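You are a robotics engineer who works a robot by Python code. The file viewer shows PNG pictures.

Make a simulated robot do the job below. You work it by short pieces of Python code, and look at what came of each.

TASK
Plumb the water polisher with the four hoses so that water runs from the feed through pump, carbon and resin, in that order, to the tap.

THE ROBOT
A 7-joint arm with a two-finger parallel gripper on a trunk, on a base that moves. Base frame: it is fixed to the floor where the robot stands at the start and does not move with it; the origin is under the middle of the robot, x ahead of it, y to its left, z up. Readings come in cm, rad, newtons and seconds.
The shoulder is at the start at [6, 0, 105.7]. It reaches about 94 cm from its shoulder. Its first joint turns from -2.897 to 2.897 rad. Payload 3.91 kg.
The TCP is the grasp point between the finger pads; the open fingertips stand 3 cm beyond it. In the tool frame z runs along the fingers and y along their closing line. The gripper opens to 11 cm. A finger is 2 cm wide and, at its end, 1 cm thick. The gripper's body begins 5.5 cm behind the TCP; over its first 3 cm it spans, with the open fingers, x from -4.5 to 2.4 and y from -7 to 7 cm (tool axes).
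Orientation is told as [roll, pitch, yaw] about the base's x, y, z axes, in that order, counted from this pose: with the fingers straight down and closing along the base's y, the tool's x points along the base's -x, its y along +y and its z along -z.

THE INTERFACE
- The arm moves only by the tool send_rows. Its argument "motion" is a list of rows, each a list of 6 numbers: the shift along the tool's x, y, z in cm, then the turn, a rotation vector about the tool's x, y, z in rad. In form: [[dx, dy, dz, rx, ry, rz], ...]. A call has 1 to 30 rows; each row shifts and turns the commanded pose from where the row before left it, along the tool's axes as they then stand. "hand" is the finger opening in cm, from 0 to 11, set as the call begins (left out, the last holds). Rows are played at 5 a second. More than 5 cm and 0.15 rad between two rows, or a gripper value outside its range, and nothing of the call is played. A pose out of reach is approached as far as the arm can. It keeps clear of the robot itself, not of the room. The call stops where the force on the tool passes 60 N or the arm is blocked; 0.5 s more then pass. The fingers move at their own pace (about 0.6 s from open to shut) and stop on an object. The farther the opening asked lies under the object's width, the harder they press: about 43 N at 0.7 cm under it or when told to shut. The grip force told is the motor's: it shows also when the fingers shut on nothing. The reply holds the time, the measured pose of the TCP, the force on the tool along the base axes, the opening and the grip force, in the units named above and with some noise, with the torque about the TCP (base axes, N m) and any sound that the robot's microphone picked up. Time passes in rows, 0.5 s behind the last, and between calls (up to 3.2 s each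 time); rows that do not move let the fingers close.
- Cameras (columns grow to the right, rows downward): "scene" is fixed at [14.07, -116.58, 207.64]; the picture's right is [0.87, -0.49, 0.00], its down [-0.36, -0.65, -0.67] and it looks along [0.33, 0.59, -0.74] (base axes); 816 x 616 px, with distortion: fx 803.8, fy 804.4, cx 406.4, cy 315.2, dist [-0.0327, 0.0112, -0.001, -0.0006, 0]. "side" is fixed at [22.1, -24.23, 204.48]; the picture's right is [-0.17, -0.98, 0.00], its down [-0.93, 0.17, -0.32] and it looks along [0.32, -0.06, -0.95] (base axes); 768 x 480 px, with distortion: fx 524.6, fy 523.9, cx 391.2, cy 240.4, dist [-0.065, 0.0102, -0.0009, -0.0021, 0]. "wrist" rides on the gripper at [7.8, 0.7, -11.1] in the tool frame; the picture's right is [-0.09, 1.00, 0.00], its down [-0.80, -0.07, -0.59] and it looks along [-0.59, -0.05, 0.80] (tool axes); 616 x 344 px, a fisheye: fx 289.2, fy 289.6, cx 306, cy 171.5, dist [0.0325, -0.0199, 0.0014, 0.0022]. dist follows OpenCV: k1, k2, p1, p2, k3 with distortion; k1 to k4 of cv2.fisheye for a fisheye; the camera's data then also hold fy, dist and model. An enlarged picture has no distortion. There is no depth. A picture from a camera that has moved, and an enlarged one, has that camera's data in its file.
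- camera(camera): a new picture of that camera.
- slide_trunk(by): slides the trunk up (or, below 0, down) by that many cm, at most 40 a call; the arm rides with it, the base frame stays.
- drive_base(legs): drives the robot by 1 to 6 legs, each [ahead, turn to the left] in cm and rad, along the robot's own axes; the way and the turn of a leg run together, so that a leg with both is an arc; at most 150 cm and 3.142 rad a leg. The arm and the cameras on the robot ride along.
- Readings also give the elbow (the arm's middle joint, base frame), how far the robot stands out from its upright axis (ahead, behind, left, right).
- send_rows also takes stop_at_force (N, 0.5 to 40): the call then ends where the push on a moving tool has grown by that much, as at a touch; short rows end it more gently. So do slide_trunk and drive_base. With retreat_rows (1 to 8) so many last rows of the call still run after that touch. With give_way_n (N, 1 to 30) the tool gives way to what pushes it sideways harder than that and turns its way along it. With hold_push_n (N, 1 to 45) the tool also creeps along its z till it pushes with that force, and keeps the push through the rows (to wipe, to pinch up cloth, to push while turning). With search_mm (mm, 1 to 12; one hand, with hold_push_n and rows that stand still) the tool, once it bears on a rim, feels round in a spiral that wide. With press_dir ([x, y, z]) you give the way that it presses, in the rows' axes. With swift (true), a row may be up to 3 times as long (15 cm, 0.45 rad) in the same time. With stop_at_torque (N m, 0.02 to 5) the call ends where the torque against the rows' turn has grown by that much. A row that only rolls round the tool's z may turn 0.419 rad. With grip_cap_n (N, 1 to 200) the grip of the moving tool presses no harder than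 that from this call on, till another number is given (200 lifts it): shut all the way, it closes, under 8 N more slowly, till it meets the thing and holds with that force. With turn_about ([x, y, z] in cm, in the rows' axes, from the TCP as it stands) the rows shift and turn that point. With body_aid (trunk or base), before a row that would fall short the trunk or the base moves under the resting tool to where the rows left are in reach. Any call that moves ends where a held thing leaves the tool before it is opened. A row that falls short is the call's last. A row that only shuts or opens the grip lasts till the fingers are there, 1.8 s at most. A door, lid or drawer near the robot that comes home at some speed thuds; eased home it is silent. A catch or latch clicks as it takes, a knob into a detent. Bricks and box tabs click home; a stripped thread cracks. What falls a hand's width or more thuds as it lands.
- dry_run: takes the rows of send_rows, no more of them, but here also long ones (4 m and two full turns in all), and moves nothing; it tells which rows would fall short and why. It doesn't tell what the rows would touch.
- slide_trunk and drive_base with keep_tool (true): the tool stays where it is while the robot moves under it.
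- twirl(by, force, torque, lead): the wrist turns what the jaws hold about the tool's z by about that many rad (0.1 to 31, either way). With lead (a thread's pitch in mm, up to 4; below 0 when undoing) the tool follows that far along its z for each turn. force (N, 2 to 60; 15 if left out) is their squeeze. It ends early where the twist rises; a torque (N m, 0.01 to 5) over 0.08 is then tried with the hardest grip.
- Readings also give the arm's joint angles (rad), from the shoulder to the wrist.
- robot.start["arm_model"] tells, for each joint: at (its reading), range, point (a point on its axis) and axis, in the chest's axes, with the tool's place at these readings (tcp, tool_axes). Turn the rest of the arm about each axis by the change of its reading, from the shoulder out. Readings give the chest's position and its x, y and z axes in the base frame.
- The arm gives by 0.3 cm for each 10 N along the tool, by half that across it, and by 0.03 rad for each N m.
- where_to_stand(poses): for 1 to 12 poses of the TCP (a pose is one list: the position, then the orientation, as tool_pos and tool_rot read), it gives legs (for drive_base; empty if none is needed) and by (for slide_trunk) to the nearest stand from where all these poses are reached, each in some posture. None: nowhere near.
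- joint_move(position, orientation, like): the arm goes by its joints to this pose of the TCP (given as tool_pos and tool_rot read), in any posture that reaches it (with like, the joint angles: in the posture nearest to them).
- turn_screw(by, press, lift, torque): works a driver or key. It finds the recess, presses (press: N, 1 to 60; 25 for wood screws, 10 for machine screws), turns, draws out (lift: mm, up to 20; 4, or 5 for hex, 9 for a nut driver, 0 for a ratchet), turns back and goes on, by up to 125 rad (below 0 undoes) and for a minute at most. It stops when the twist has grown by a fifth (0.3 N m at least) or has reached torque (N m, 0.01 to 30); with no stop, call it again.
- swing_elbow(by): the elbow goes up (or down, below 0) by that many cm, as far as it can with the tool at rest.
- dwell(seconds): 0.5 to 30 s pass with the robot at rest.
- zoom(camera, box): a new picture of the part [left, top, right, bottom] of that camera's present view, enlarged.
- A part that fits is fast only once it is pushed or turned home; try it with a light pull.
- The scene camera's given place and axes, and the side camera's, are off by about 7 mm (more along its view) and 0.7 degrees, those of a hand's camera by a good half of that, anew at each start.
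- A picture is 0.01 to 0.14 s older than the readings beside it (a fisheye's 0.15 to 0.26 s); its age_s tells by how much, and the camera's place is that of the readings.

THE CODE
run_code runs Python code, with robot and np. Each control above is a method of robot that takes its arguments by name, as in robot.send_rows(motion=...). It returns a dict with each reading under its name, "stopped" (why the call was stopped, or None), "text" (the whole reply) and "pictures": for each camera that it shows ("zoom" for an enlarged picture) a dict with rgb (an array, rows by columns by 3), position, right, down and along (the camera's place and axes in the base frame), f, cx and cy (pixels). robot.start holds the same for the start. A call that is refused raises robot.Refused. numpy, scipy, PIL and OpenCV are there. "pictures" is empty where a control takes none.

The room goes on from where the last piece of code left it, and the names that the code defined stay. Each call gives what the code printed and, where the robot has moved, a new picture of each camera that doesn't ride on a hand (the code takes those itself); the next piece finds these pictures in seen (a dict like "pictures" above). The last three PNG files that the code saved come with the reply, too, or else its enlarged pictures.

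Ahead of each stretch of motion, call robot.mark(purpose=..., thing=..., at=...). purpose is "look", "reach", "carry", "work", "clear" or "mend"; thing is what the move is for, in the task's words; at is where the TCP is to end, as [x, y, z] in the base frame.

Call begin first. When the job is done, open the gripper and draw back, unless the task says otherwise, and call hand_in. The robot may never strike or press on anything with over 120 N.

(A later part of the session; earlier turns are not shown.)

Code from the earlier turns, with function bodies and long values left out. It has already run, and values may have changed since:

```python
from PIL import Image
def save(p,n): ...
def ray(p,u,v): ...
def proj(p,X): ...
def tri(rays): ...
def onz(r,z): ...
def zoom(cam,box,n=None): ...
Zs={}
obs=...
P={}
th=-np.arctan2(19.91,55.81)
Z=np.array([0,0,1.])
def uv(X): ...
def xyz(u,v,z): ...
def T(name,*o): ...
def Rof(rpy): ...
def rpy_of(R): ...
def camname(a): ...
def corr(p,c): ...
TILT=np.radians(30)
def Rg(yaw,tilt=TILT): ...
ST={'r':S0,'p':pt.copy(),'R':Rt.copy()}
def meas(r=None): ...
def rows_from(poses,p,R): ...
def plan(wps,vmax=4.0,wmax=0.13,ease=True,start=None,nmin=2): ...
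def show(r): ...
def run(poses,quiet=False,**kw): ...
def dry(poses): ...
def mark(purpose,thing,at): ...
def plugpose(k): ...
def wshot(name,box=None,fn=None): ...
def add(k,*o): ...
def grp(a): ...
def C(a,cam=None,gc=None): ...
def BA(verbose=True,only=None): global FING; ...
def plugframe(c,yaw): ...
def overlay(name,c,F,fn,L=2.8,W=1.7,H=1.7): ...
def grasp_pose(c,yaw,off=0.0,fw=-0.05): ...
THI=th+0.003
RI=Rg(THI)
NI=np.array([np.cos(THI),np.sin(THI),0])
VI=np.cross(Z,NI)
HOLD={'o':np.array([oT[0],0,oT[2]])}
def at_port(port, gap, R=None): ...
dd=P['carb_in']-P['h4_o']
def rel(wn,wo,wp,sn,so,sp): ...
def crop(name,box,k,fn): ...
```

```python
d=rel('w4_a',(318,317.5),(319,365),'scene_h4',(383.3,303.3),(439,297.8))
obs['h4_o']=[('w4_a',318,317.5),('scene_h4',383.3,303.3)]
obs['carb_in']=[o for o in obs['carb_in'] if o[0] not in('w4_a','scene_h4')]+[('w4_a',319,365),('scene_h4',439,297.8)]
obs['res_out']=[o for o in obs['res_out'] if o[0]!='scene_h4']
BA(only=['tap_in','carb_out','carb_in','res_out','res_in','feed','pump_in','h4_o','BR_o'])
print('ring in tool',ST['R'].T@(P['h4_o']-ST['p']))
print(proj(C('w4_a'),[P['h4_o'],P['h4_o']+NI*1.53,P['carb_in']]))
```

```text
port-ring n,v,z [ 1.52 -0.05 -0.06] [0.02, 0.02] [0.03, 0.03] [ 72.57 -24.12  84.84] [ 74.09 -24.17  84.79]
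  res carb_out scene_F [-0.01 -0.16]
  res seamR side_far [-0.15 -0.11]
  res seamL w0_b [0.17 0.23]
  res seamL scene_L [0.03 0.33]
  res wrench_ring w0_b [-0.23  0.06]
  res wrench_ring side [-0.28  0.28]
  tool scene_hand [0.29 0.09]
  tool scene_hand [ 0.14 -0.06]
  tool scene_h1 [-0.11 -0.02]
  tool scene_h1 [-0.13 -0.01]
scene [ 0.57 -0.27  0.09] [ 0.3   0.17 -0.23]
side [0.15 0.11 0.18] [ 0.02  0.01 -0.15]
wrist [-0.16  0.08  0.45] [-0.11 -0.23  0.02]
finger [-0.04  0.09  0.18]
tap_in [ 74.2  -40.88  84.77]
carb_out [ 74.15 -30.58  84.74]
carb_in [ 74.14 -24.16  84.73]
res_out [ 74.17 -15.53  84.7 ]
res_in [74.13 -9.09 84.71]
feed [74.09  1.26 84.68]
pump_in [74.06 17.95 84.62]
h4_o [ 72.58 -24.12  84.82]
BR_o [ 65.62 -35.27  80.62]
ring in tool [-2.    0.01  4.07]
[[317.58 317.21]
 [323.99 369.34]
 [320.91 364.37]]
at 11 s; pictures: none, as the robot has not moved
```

```python
def line(p0,p1,R,n): return [(p0+(p1-p0)*(i+1)/n,R) for i in range(n)]
p1=ST['p']+VI*(-0.05)+Z*(-0.07)+NI*0.5
p2=p1+NI*2.2
mark('work','hose plug into carbon IN',p2)
r=run([(p1,RI)]+line(p1,p2,RI,8),stop_at_force=20);print(r['text'])
wshot('w5_a',[250,90,370,210],'b.png')
Zs['scene_h5']=zoom('scene',[410,405,470,465],'c.png')
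```

```text
t 13.2 stop: None | uv [ 71.04 -24.2   87.43] rpy [  0.   -29.62 -19.31] F [-9.1, 3.1, 2.4] M [0.07, 0.11, 0.01] w 1.49 42.9
   q [0.944, 0.939, 0.262, 1.375, 0.075, 0.386, -0.562] elbow [ 33.21 -15.69 125.05] err [-0.47 -0.01  0.15] [0.13 0.36 0.15] trunk [-50.2, 10.8] {}
time: 13.2
tool_pos: [58.78, -46.66, 87.43]
tool_rot: [0.0, -0.517, -0.337]
wrist_force: [-9.1, 3.1, 2.4]
moment: [0.07, 0.11, 0.01]
gripper_width: 1.49
grasp_force: 42.9
joint angles: [0.944, 0.939, 0.262, 1.375, 0.075, 0.386, -0.562]
elbow: [26.01, -25.94, 125.05]
joints allow a turn about the tool's z of: [4.189, -3.142]
trunk travel left (down, up): [-50.2, 10.8]
robot x, y, heading: [-0.08, 0.03, 0.001]
stands out: [61.5, 25.0, 25.8, 51.7]
chest position: [-0.08, -0.0, 105.65]
chest axes: [[1.0, -0.0005, 0.0008], [0.0005, 1.0, -0.0004], [-0.0008, 0.0004, 1.0]]
heard: snap
at 13 s; pictures: scene, side, b.png, c.png
```

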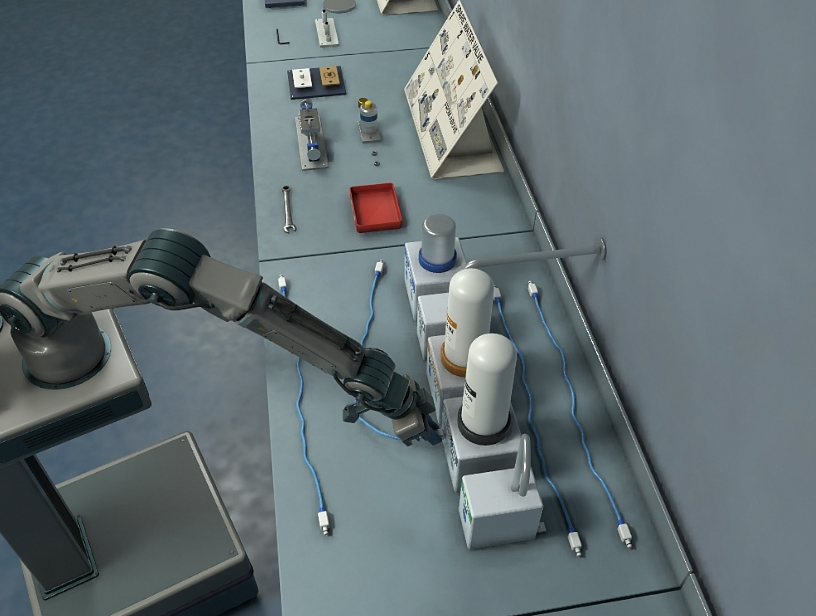

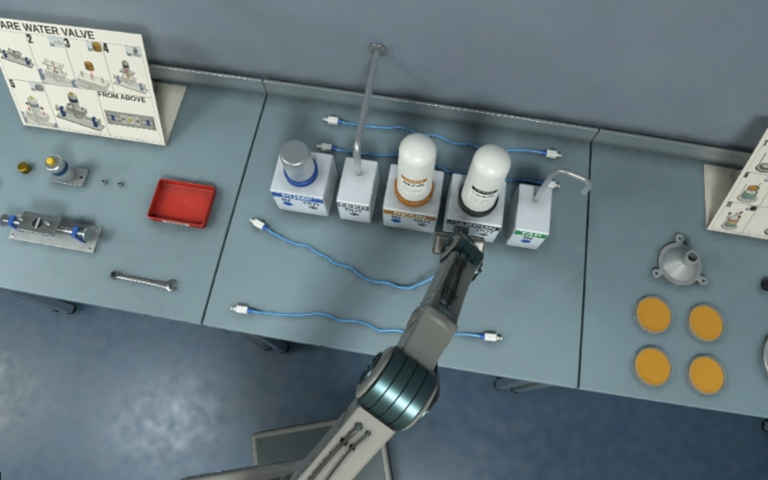

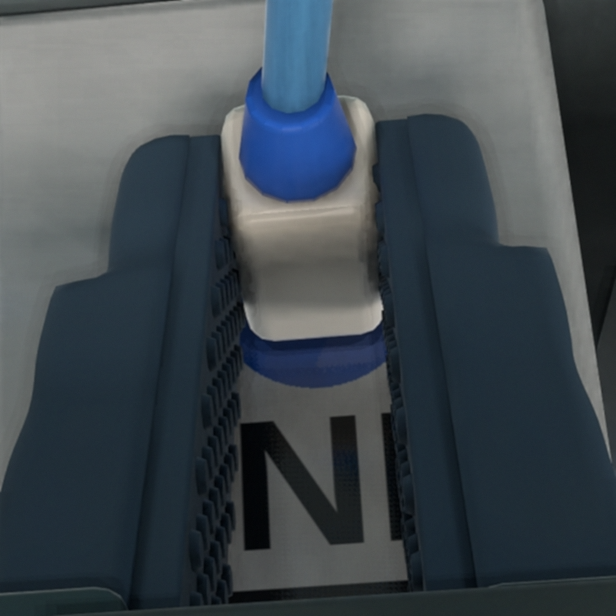

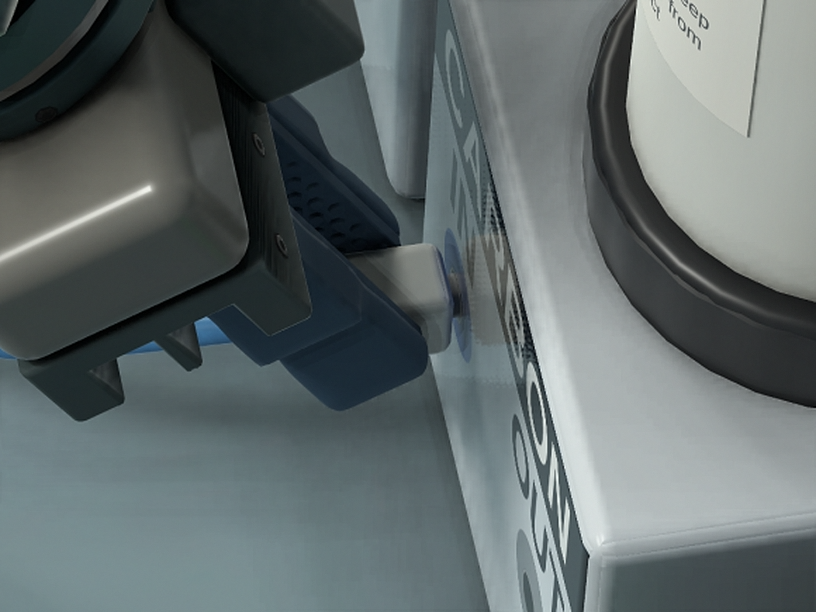

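```python
p1=ST['p']-NI*0.8
mark('work','light pull on the plug in carbon IN',p1)
r=run(line(ST['p'],p1,RI,2));print(r['text'].splitlines()[-1])
Zs['scene_h5b']=zoom('scene',[410,405,470,465],'c.png')
Zs['side_BL2']=zoom('side',[225,190,353,270],'a.png');Zs['scene_BL2']=zoom('scene',[340,235,440,310],'b.png')
```

```text
t 13.8 stop: None | uv [ 71.01 -24.18  87.38] rpy [ -0.29 -30.37 -19.25] F [4.2, -4.3, 1.6] M [-0.11, -0.17, -0.08] w 1.49 43.1
   q [0.955, 0.932, 0.272, 1.398, 0.079, 0.356, -0.571] elbow [ 32.96 -15.55 125.82] err [0.3 0.  0.1] [-0.36 -0.26  0.07] trunk [-50.2, 10.8] {}
chest axes: [[1.0, 0.0006, -0.0005], [-0.0006, 1.0, 0.0005], [0.0005, -0.0005, 1.0]]
at 14 s; pictures: scene, side, c.png, a.png, b.png
```

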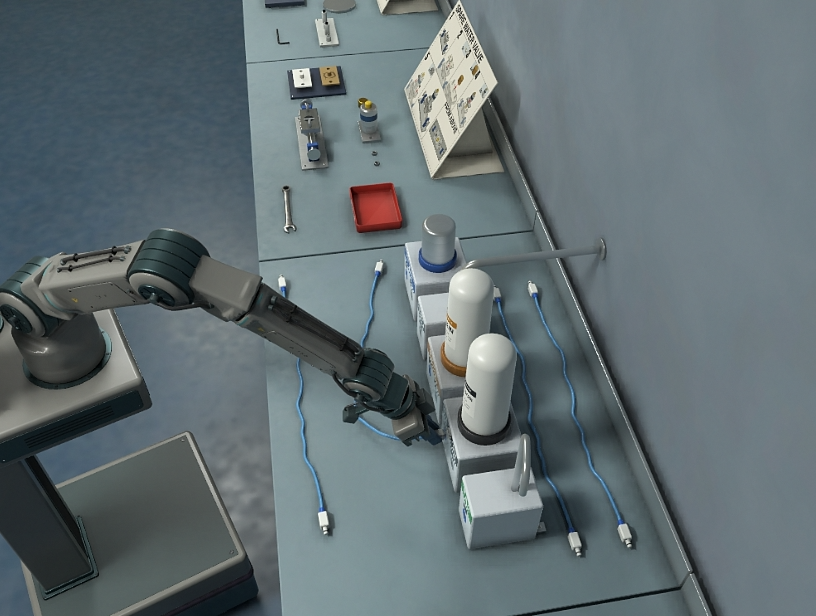

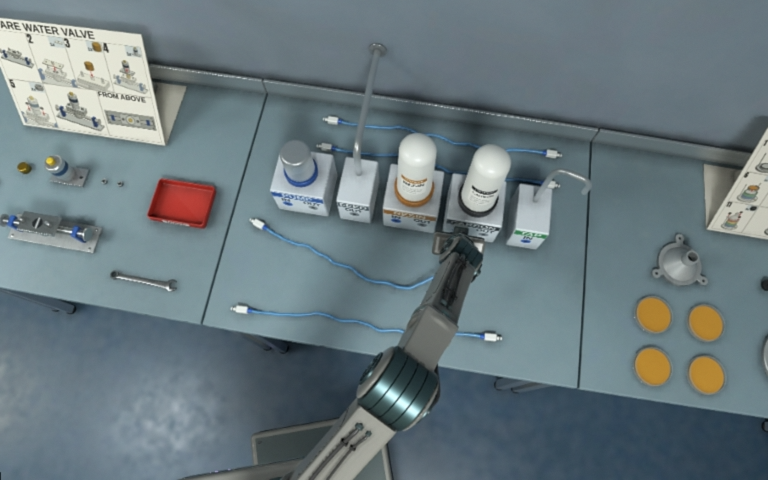

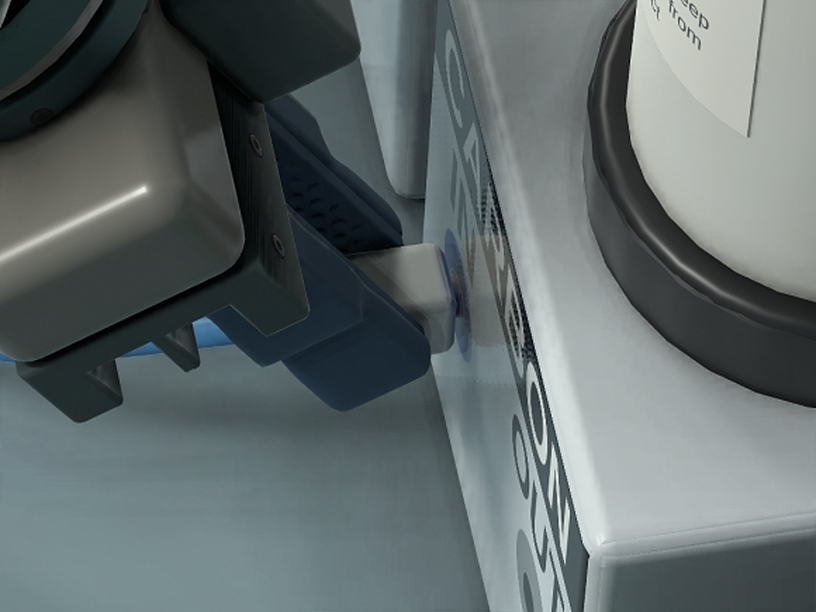

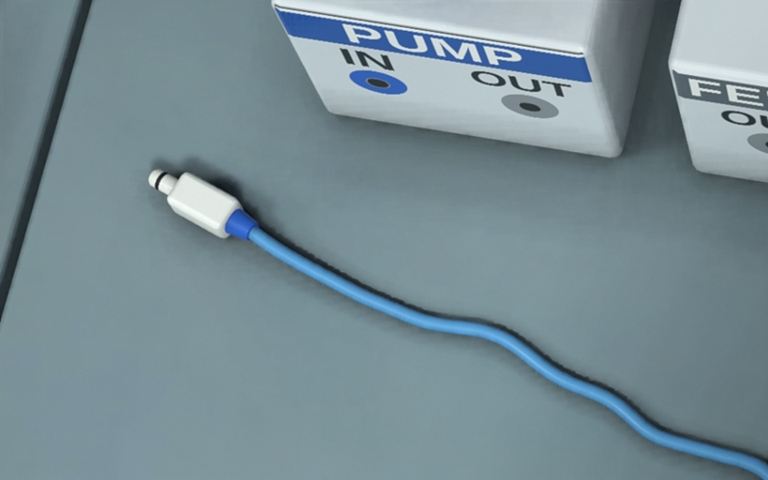

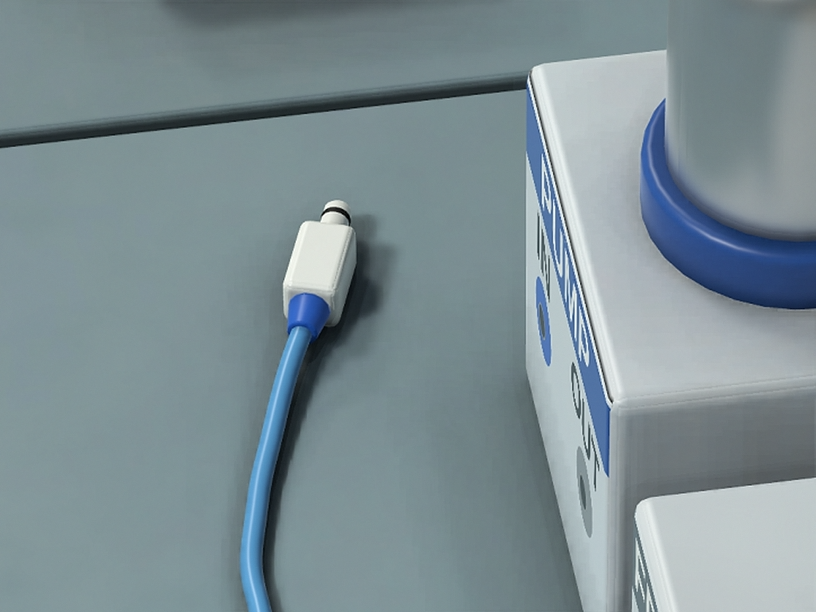

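```python
obs['B2_o']=[('side_BL2',160,181),('scene_BL2',336,215)];obs['B2_b']=[('side_BL2',253,231),('scene_BL2',302,331)]
add('pump_in',('side_BL2',378,82),('scene_BL2',541,321));add('pump_out',('side_BL2',530,106),('scene_BL2',585,492))
BA(only=['B2_o','B2_b','pump_in','pump_out'])
ZP=80.68
def release(thing,back=6.0,w=4.6):
    p,R=ST['p'],ST['R'];q=p-back*R[:,2]
    mark('clear',thing,q)
    return run([(p,R)]+plan([(q,R)],vmax=3),hand=w)
c,yaw=plugpose('B2');print(uv(c),np.degrees(yaw-th))
g,R=grasp_pose(c,yaw)
def body_pts(p,R): return np.array([p+R@np.array([x,y,z]) for x in(-2.4,2.4) for y in(-5.8,5.8) for z in(-5.5,-11)])
print(uv(body_pts(g,R)))
pre=g-7*R[:,2]
release('hose plug in carbon IN')
mark('reach','hose for pump out to carbon in, free plug',g)
poses=plan([(xyz(62,-8,97),Rg(th+.35)),(xyz(62.5,12,95),Rg(yaw-.2)),(pre,R)],vmax=4.5);print(len(poses))
r=run(poses)
wshot('w6',fn='a.png');wshot('w6_a',[250,30,370,150],'b.png')
print(proj(C('w6_a'),[P['B2_o'],P['B2_b']]))
wshot('w6_b',[60,0,260,200],'c.png');print(proj(C('w6_b'),[P['pump_in'],P['pump_out']]))
```

```text
res carb_out scene_F [-0.01 -0.16]
  res seamR side_far [-0.14 -0.11]
  res seamL w0_b [0.17 0.24]
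  res seamL scene_L [0.02 0.35]
  res wrench_ring w0_b [-0.22  0.07]
  res wrench_ring side [-0.3   0.27]
  tool scene_hand [0.29 0.1 ]
  tool scene_hand [ 0.14 -0.05]
  tool scene_h1 [-0.12 -0.01]
  tool scene_h1 [-0.13 -0.01]
scene [ 0.63 -0.26  0.05] [ 0.3   0.15 -0.22]
side [0.13 0.21 0.21] [ 0.05  0.02 -0.17]
wrist [-0.16  0.08  0.45] [-0.11 -0.23  0.02]
finger [-0.04  0.09  0.18]
B2_o [69.68 27.18 80.51]
B2_b [68.11 22.72 80.55]
pump_in [74.02 17.94 84.68]
pump_out [74.07 11.53 84.67]
[68.94 25.08 80.53] 70.57897727329116
[[73.67 21.06 89.12]
 [72.76 18.47 93.88]
 [62.73 24.92 89.12]
 [61.82 22.32 93.88]
 [72.29 17.14 86.72]
 [71.38 14.55 91.48]
 [61.35 21.   86.72]
 [60.44 18.4  91.48]]
t 15.9 stop: None | uv [ 67.68 -24.19  92.54] rpy [ -0.11 -29.91 -19.37] F [0.2, -0.7, 0.1] M [-0.03, -0.04, -0.01] w 4.59 0.0
   q [1.004, 0.787, 0.293, 1.518, 0.089, 0.394, -0.578] elbow [ 29.62 -15.19 129.77] err [-0.03  0.    0.06] [-0.06  0.12  0.04] trunk [-50.2, 10.8] {}
14
t 19.1 stop: None | uv [67.08 20.38 89.26] rpy [  0.11 -29.97  51.05] F [-0.3, 0.4, 0.2] M [0.01, -0.02, -0.01] w 4.59 0.1
   q [0.623, 0.956, 0.688, 1.496, -0.133, 0.579, -1.035] elbow [ 37.75  -4.63 125.07] err [-0.18  0.06  0.04] [0.04 0.1  0.16] trunk [-50.2, 10.8] {}
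[[294.88 401.21]
 [271.01 202.02]]
[[448.93 381.43]
 [174.66 191.05]]
at 19 s; pictures: scene, side, a.png, b.png, c.png
```

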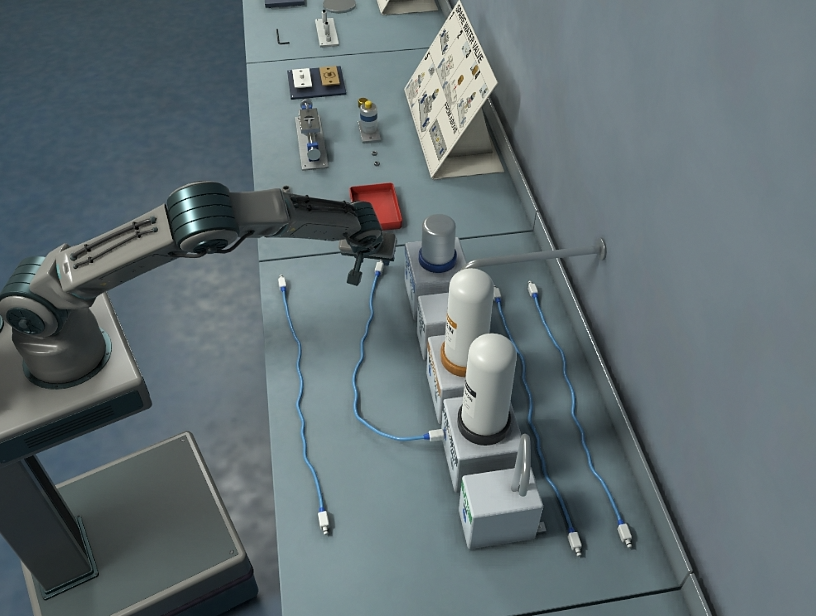

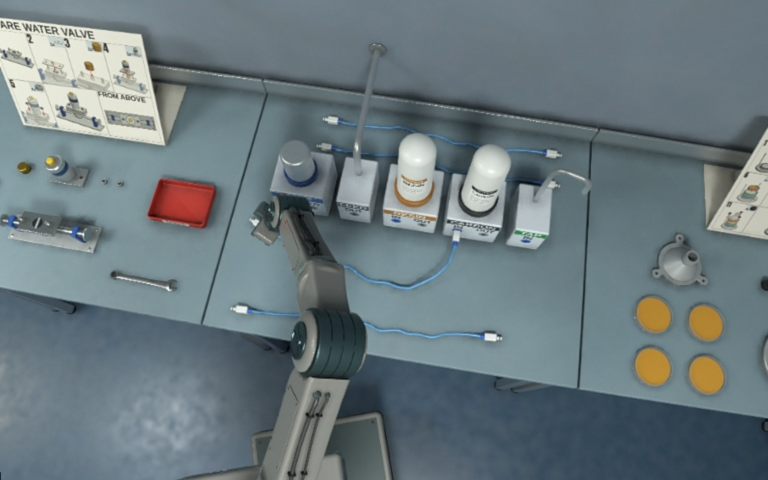

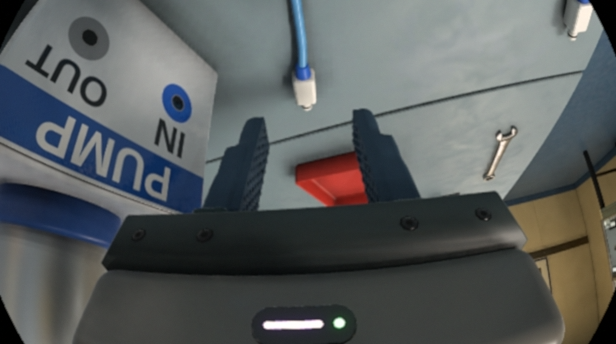

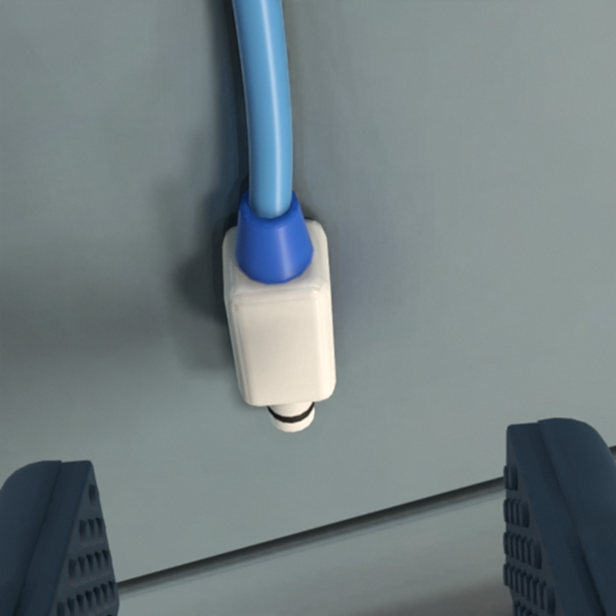

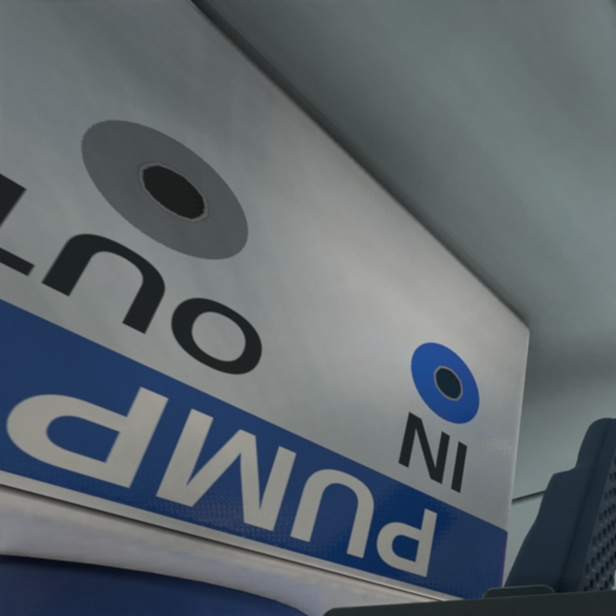

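```python
add('B2_o',('w6_a',291,404));add('B2_b',('w6_a',269,203));add('pump_in',('w6_b',448,383));add('pump_out',('w6_b',174,192))
BA(verbose=False);print([uv(P[k]) for k in('B2_o','B2_b','pump_in','pump_out')])
ZP=80.65
c,yaw=plugpose('B2');g,R=grasp_pose(c,yaw,off=1.0);print(uv(c),np.degrees(yaw-th),uv(body_pts(g,R))[:,0].max())
mark('reach','hose for pump out to carbon in, free plug',g)
r=run(plan([(g,R)],vmax=2.2))
r=run([(g,R)],hand=0)
wshot('w7_a',[250,90,370,210],'b.png')
```

```text
[array([69.73, 27.16, 80.55]), array([68.14, 22.74, 80.54]), array([74.05, 17.94, 84.71]), array([74.1 , 11.54, 84.66])]
[68.98 25.08 80.54] 70.29643808018015 72.75064632585816
t 20.7 stop: None | uv [67.27 24.06 83.16] rpy [  0.06 -30.08  50.88] F [-0.8, 0.3, 0.0] M [0.03, -0.01, 0.02] w 4.59 0.2
   q [0.522, 1.07, 0.634, 1.445, -0.157, 0.487, -1.009] elbow [ 40.24  -1.95 121.48] err [-0.25  0.1   0.03] [ 0.09 -0.01  0.24] trunk [-50.2, 10.8] {}
t 21.4 stop: None | uv [67.35 24.09 83.17] rpy [  0.06 -30.08  50.94] F [0.2, -0.6, 1.8] M [0.05, -0.02, 0.01] w 1.46 42.7
   q [0.524, 1.07, 0.635, 1.447, -0.157, 0.487, -1.009] elbow [ 40.24  -1.95 121.48] err [-0.17  0.13  0.04] [ 0.09 -0.01  0.3 ] trunk [-50.2, 10.8] {}
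at 21 s; pictures: scene, side, b.png
```

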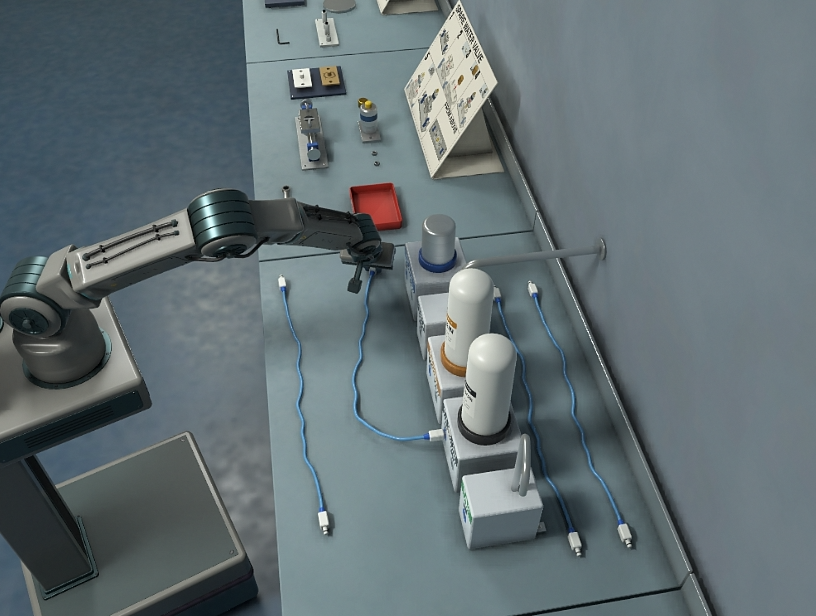

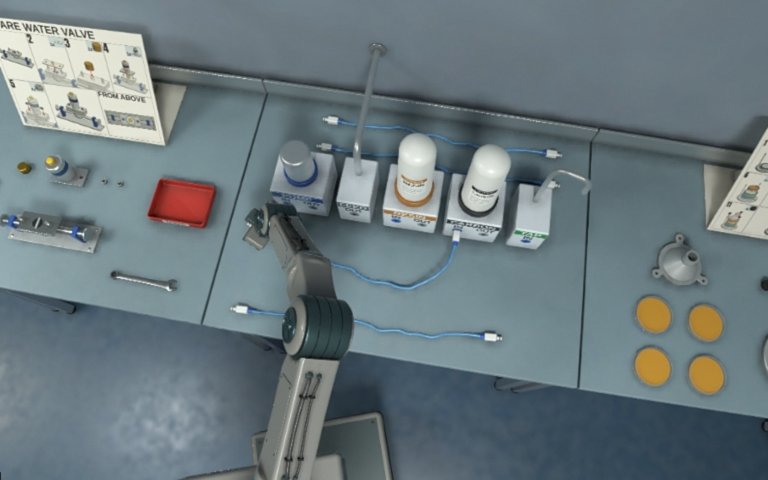

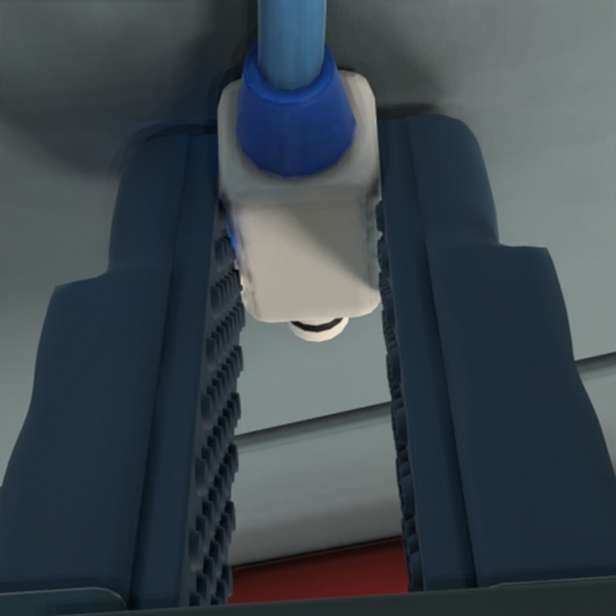

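```python
DT=np.array([-np.cos(TILT),0,np.sin(TILT)])   # plug axis in the tool
O1=np.array([-2.02,0,4.05])
HOLD['o']=O1-0.42*DT
pre=at_port('pump_out',1.0);print(uv(pre[0]))
mark('carry','hose plug to pump OUT',pre[0])
w1=(xyz(65.6,21.5,86.0),Rg(yaw-.25));w2=(xyz(65.8,13.2,87.4),Rg(THI+.22))
poses=plan([w1,w2,pre],vmax=2.8,wmax=.14);print(len(poses))
r=run(poses)
def port_views(n,port,half=35):
    wshot('w%d_a'%n,[250,90,370,210])
    u,v=proj(C('scene'),P[port]-NI*1.0)[0]
    Zs['scene_h%d'%n]=zoom('scene',[u-half,v-half,u+half,v+half])
    u,v=proj(C('side'),P[port]-NI*1.0)[0]
    Zs['side_h%d'%n]=zoom('side',[u-half,v-half,u+half,v+half])
    o=ST['p']+ST['R']@HOLD['o']
    for a,fn in(('w%d_a'%n,'a.png'),('scene_h%d'%n,'b.png'),('side_h%d'%n,'c.png')):
        print(a,'ring,port',proj(C(a),[o,P[port]]).ravel())
        im=(255*(Zs[a]['rgb']/255.)**.7).astype(np.uint8);save(im,fn)
port_views(8,'pump_out')
```

```text
[69.3  11.52 87.16]
11
t 24.3 stop: None | uv [69.01 11.62 87.29] rpy [  0.06 -29.97 -19.14] F [-0.8, 0.4, 0.2] M [0.01, 0.02, 0.04] w 1.46 42.9
   q [0.019, 0.787, -0.208, 1.696, 0.297, 0.159, -0.075] elbow [ 33.71  10.55 129.91] err [-0.29  0.1   0.13] [0.06 0.02 0.35] trunk [-50.2, 10.8] {}
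w8_a ring,port [303.98 307.46 310.82 358.7 ]
scene_h8 ring,port [390.41 315.72 449.32 308.72]
side_h8 ring,port [383.89 254.37 392.49 217.42]
at 24 s; pictures: scene, side, a.png, b.png, c.png
```

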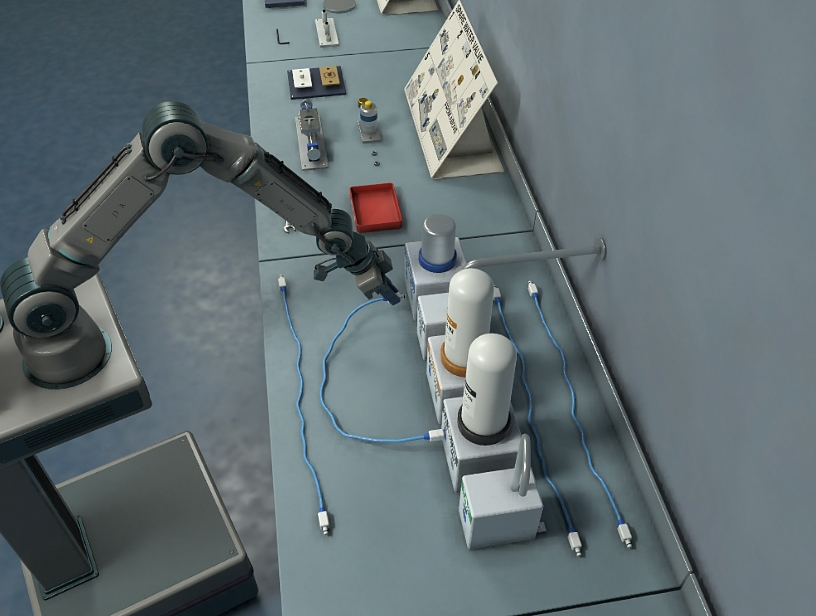

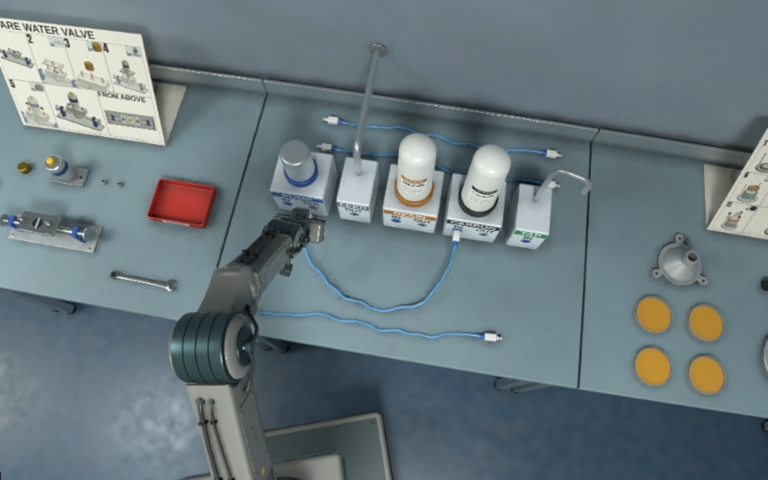

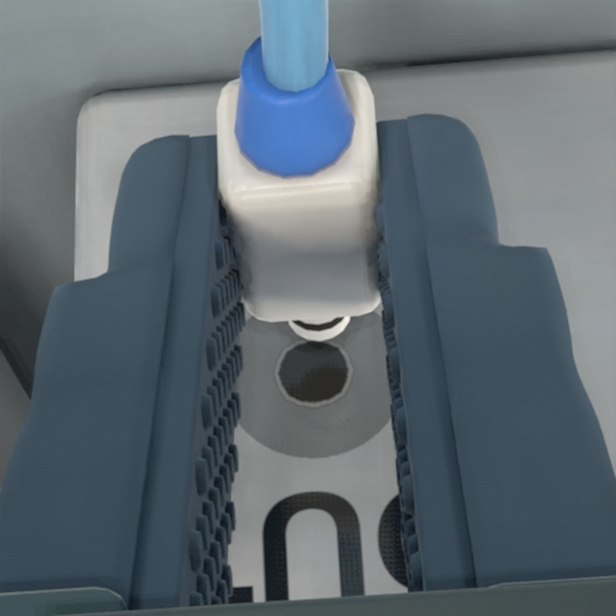

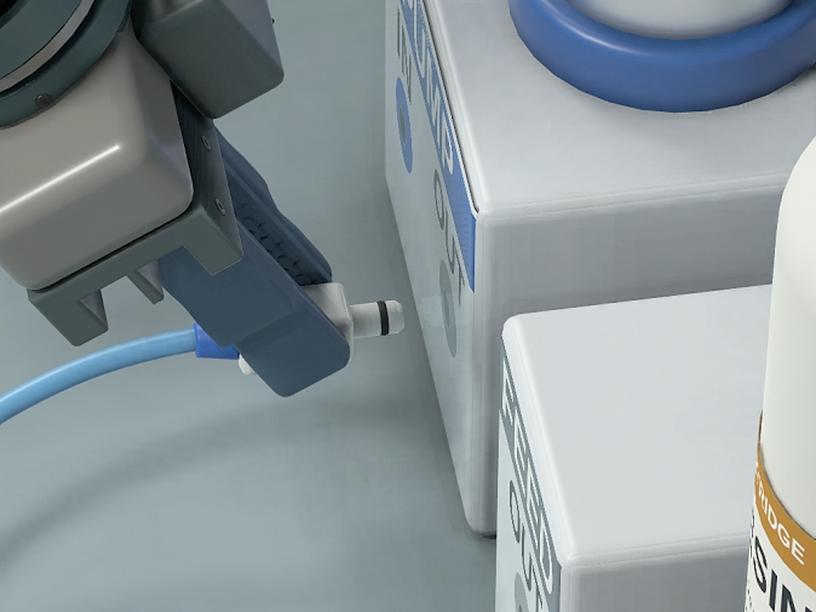

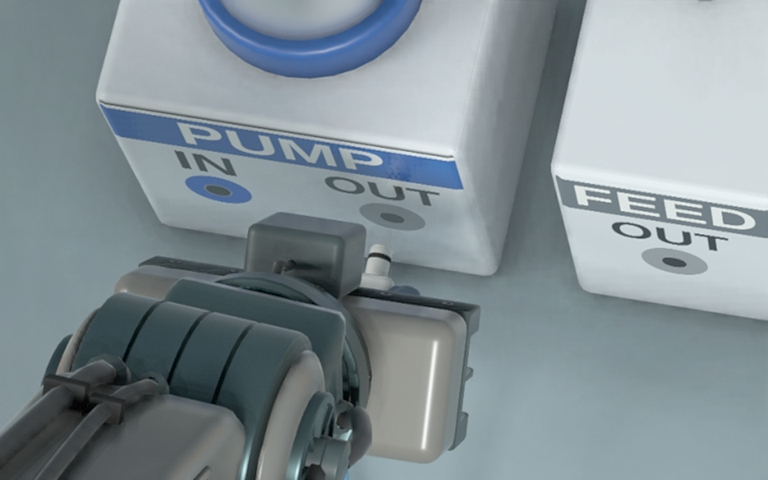

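```python
d=rel('w8_a',(317,298.5),(314,372),'scene_h8',(383,318),(448,308))
def push(d,port,over=0.45):
    lat=d-NI*(d@NI)
    assert np.linalg.norm(lat)<0.5
    gap=d@NI-0.45
    p1=ST['p']+lat+NI*max(gap-0.55,0.1);p2=ST['p']+lat+NI*(gap+1.17+over)
    mark('work','hose plug into '+port,p2)
    r=run([(p1,RI)]+line(p1,p2,RI,7),stop_at_force=22);print(r['text'].splitlines()[-1]);return r
def tug(port,pull=0.35):
    pm,_=meas();p1=ST['p']+NI*((pm-ST['p'])@NI-pull)
    mark('work','light pull on the plug in '+port,p1)
    r=run(line(ST['p'],p1,RI,2));print('moved back by',(pm-meas()[0])@NI,'pull',np.array(r['wrist_force'])@NI,r.get('heard'));return r
r=push(d,'pump OUT')
if 'snap' in r['text']: tug('pump OUT')
u,v=proj(C('scene'),P['pump_out']-NI*1.0)[0];zoom('scene',[u-35,v-35,u+35,v+35],'b.png');
```

```text
port-ring n,v,z [ 1.57 -0.14  0.24] [0.07, 0.07] [0.07, 0.07] [72.51 11.66 84.57] [74.08 11.52 84.81]
t 26.3 stop: None | uv [71.4  11.44 87.49] rpy [  0.   -29.28 -19.14] F [-8.4, 1.0, 0.4] M [0.03, 0.19, -0.04] w 1.46 43.2
   q [0.028, 0.833, -0.222, 1.588, 0.291, 0.237, -0.068] elbow [ 35.09  10.59 128.44] err [-0.65  0.06  0.09] [0.24 0.68 0.32] trunk [-50.2, 10.8] {}
heard: snap
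t 27.0 stop: None | uv [71.37 11.27 87.43] rpy [  0.17 -30.65 -19.14] F [10.0, -1.8, -2.5] M [-0.05, -0.19, 0.02] w 1.46 43.2
   q [0.031, 0.822, -0.209, 1.616, 0.293, 0.194, -0.075] elbow [ 34.69  10.74 129.03] err [ 0.33 -0.12  0.03] [-0.08 -0.67  0.41] trunk [-50.2, 10.8] {}
moved back by 0.02212065958453092 pull 10.02836007840226 None
at 27 s; pictures: scene, side, b.png
```

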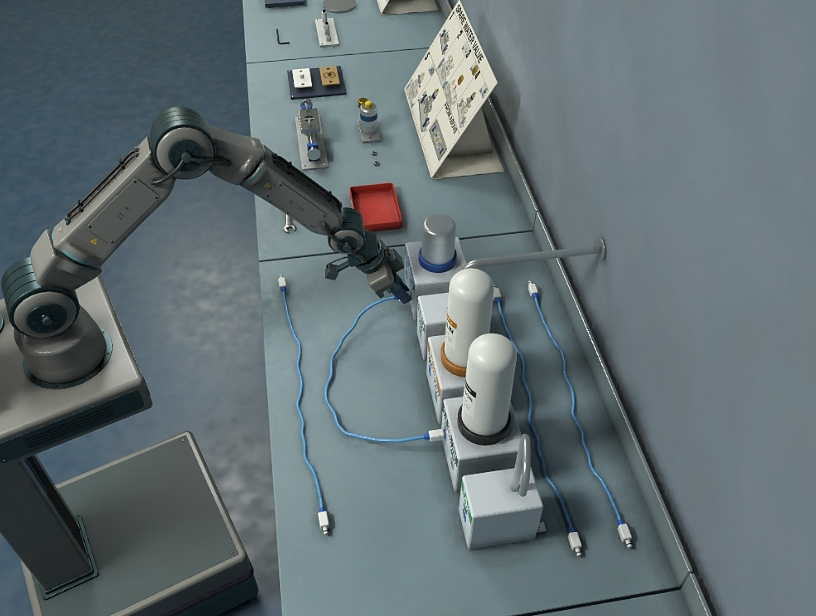

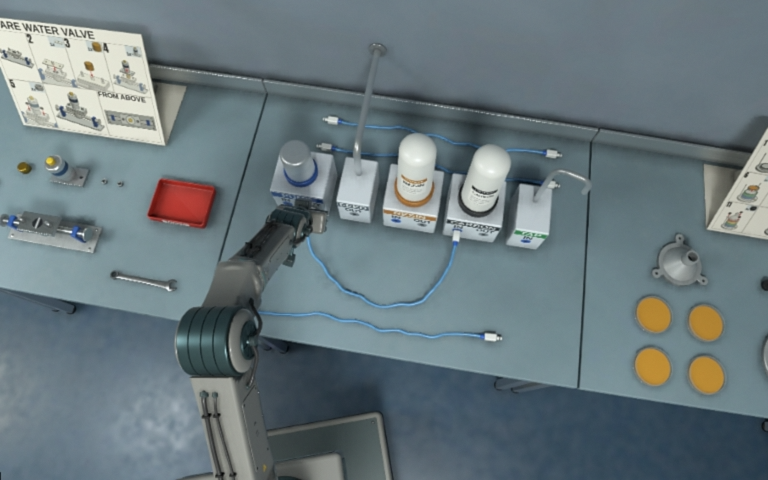

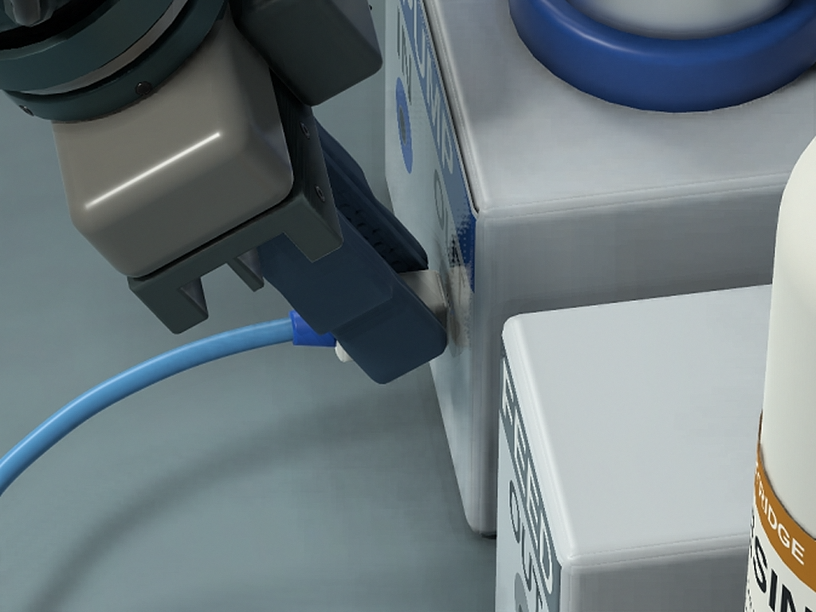

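```python
c,yaw=plugpose('AL');print(uv(c),np.degrees(yaw-th))
g,R=grasp_pose(c,yaw);pre=g-7*R[:,2]
release('hose plug in pump OUT')
mark('reach','hose for feed to pump in, left plug',g)
poses=plan([(xyz(56,13.5,95),Rg(th+.85)),(pre,R)],vmax=4.0,wmax=.145);print(len(poses))
r=run(poses)
wshot('w9',fn='a.png');wshot('w9_a',[250,30,370,150],'b.png')
print(proj(C('w9_a'),[P['AL_o'],P['AL_b']]))
```

```text
[47.   23.67 80.5 ] 93.18056605052362
t 29.4 stop: None | uv [67.9  11.55 92.71] rpy [  0.29 -30.08 -19.14] F [1.5, 0.5, -0.7] M [-0.03, 0.04, 0.0] w 4.58 0.1
   q [-0.019, 0.668, -0.253, 1.738, 0.276, 0.237, -0.058] elbow [ 30.78  10.71 133.01] err [-0.15  0.17  0.12] [ 0.21 -0.16  0.47] trunk [-50.2, 10.8] {}
13
t 32.4 stop: None | uv [47.12 18.68 89.32] rpy [ -0.11 -29.97  73.91] F [-0.5, -0.3, 0.0] M [0.0, 0.01, 0.03] w 4.58 0.0
   q [0.901, 0.759, 0.89, 2.114, -0.103, 0.435, -1.384] elbow [ 30.9  -10.34 131.39] err [-0.16  0.05  0.13] [-0.06 -0.09  0.31] trunk [-50.2, 10.8] {}
[[299.51 396.94]
 [278.09 200.88]]
at 32 s; pictures: scene, side, a.png, b.png
```

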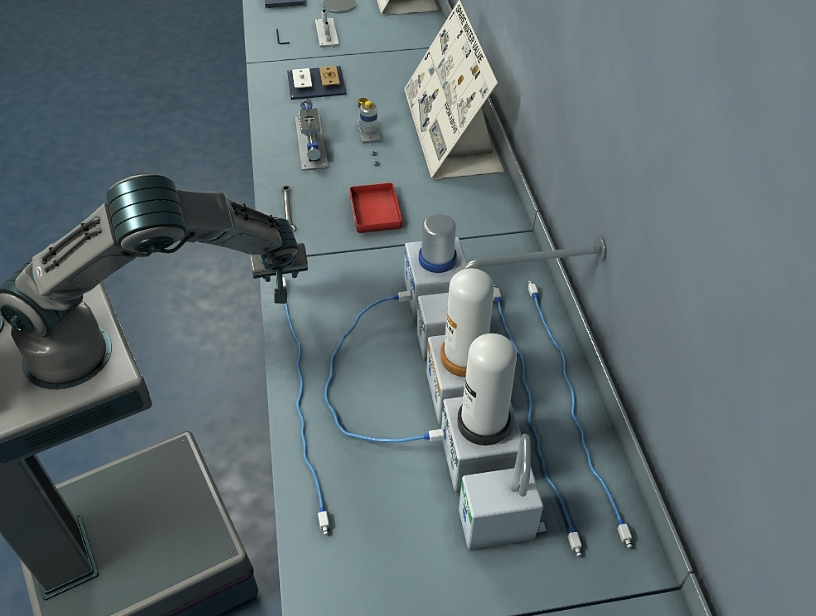

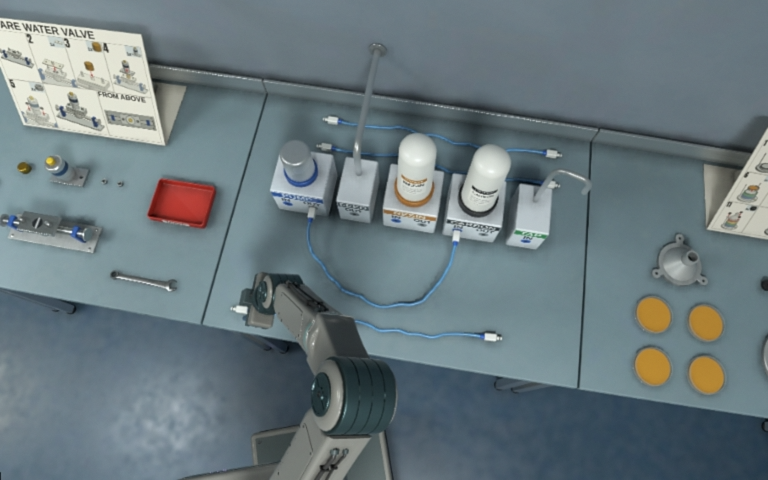

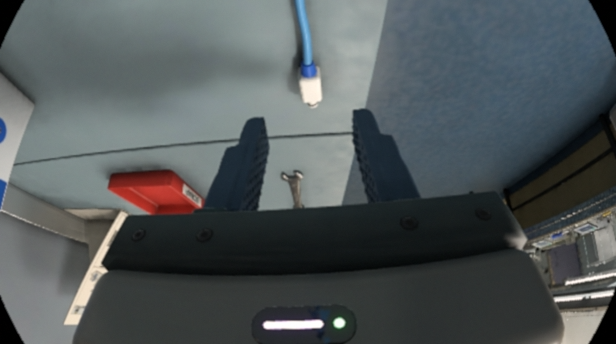

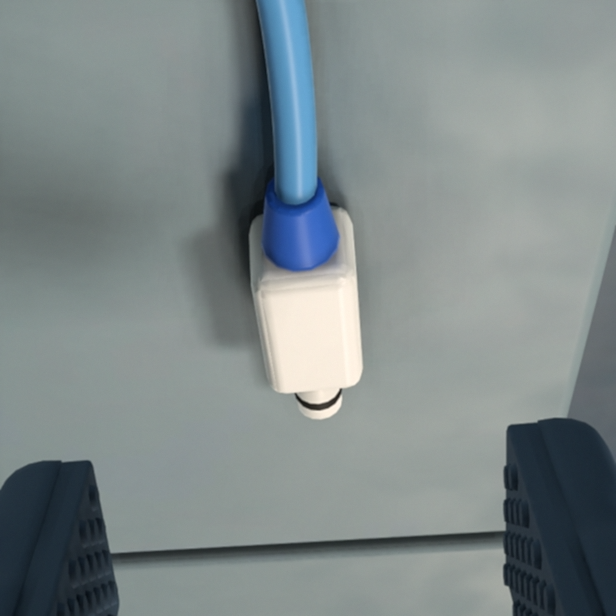

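```python
def plug_from(name,o,b,z=80.6):
    O=onz(ray(C(name),*o),z);B=onz(ray(C(name),*b),z);d=O-B
    print('len',np.linalg.norm(d),'c',uv(O+.47*(B-O)),'yaw',np.degrees(np.arctan2(d[1],d[0])-th))
    return O+.47*(B-O),np.arctan2(d[1],d[0])
c,yaw=plug_from('w9_a',(318,391),(296,190))
def take(c,yaw,thing,off=0.0,fw=-0.1,**kw):
    g,R=grasp_pose(c,yaw,off=off,fw=fw)
    mark('reach',thing,g)
    run(plan([(g,R)],vmax=2.2),**kw)
    return run([(g,R)],hand=0)
r=take(c,yaw,'hose for feed to pump in, left plug')
wshot('w10_a',[250,90,370,210],'b.png')
assert 1.3<r['gripper_width']<1.7
HOLD['o']=O1.copy()
pre=at_port('pump_in',1.0)
mark('carry','hose plug to pump IN',pre[0])
w1=(xyz(49,22,88),Rg(yaw-.25));w2=(xyz(62.5,19.2,89.2),Rg(THI+.25))
poses=plan([w1,w2,pre],vmax=3.0,wmax=.14);print(len(poses))
r=run(poses)
port_views(11,'pump_in')
```

```text
len 4.575249434143951 c [46.71 23.38 80.6 ] yaw 93.9975440808004
t 33.7 stop: None | uv [46.67 21.92 83.22] rpy [ -0.11 -30.02  74.31] F [0.2, -0.2, 0.4] M [-0.02, 0.0, 0.01] w 4.58 0.0
   q [0.742, 0.878, 0.771, 2.098, -0.154, 0.29, -1.349] elbow [ 35.33  -7.67 127.74] err [-0.16  0.14  0.09] [-0.   -0.1  -0.11] trunk [-50.2, 10.8] {}
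t 34.3 stop: None | uv [46.68 21.91 83.24] rpy [ -0.17 -29.91  74.48] F [0.4, 0.3, -0.4] M [0.02, -0.05, 0.02] w 1.46 43.2
   q [0.742, 0.878, 0.771, 2.096, -0.155, 0.293, -1.353] elbow [ 35.33  -7.67 127.74] err [-0.14  0.13  0.11] [-0.13 -0.12  0.03] trunk [-50.2, 10.8] {}
15
t 37.8 stop: None | uv [68.65 17.95 87.44] rpy [ -0.06 -30.08 -19.19] F [-0.4, 1.6, -0.5] M [0.01, 0.01, 0.02] w 1.46 43.3
   q [-0.248, 0.841, -0.428, 1.653, 0.621, 0.229, -0.206] elbow [ 31.93  17.85 128.55] err [-0.17  0.03  0.24] [-0.07 -0.06  0.24] trunk [-50.2, 10.8] {}
w11_a ring,port [311.79 326.67 318.14 375.53]
scene_h11 ring,port [389.87 315.11 447.41 308.46]
side_h11 ring,port [387.63 254.95 396.82 218.22]
at 38 s; pictures: scene, side, a.png, b.png, c.png
```

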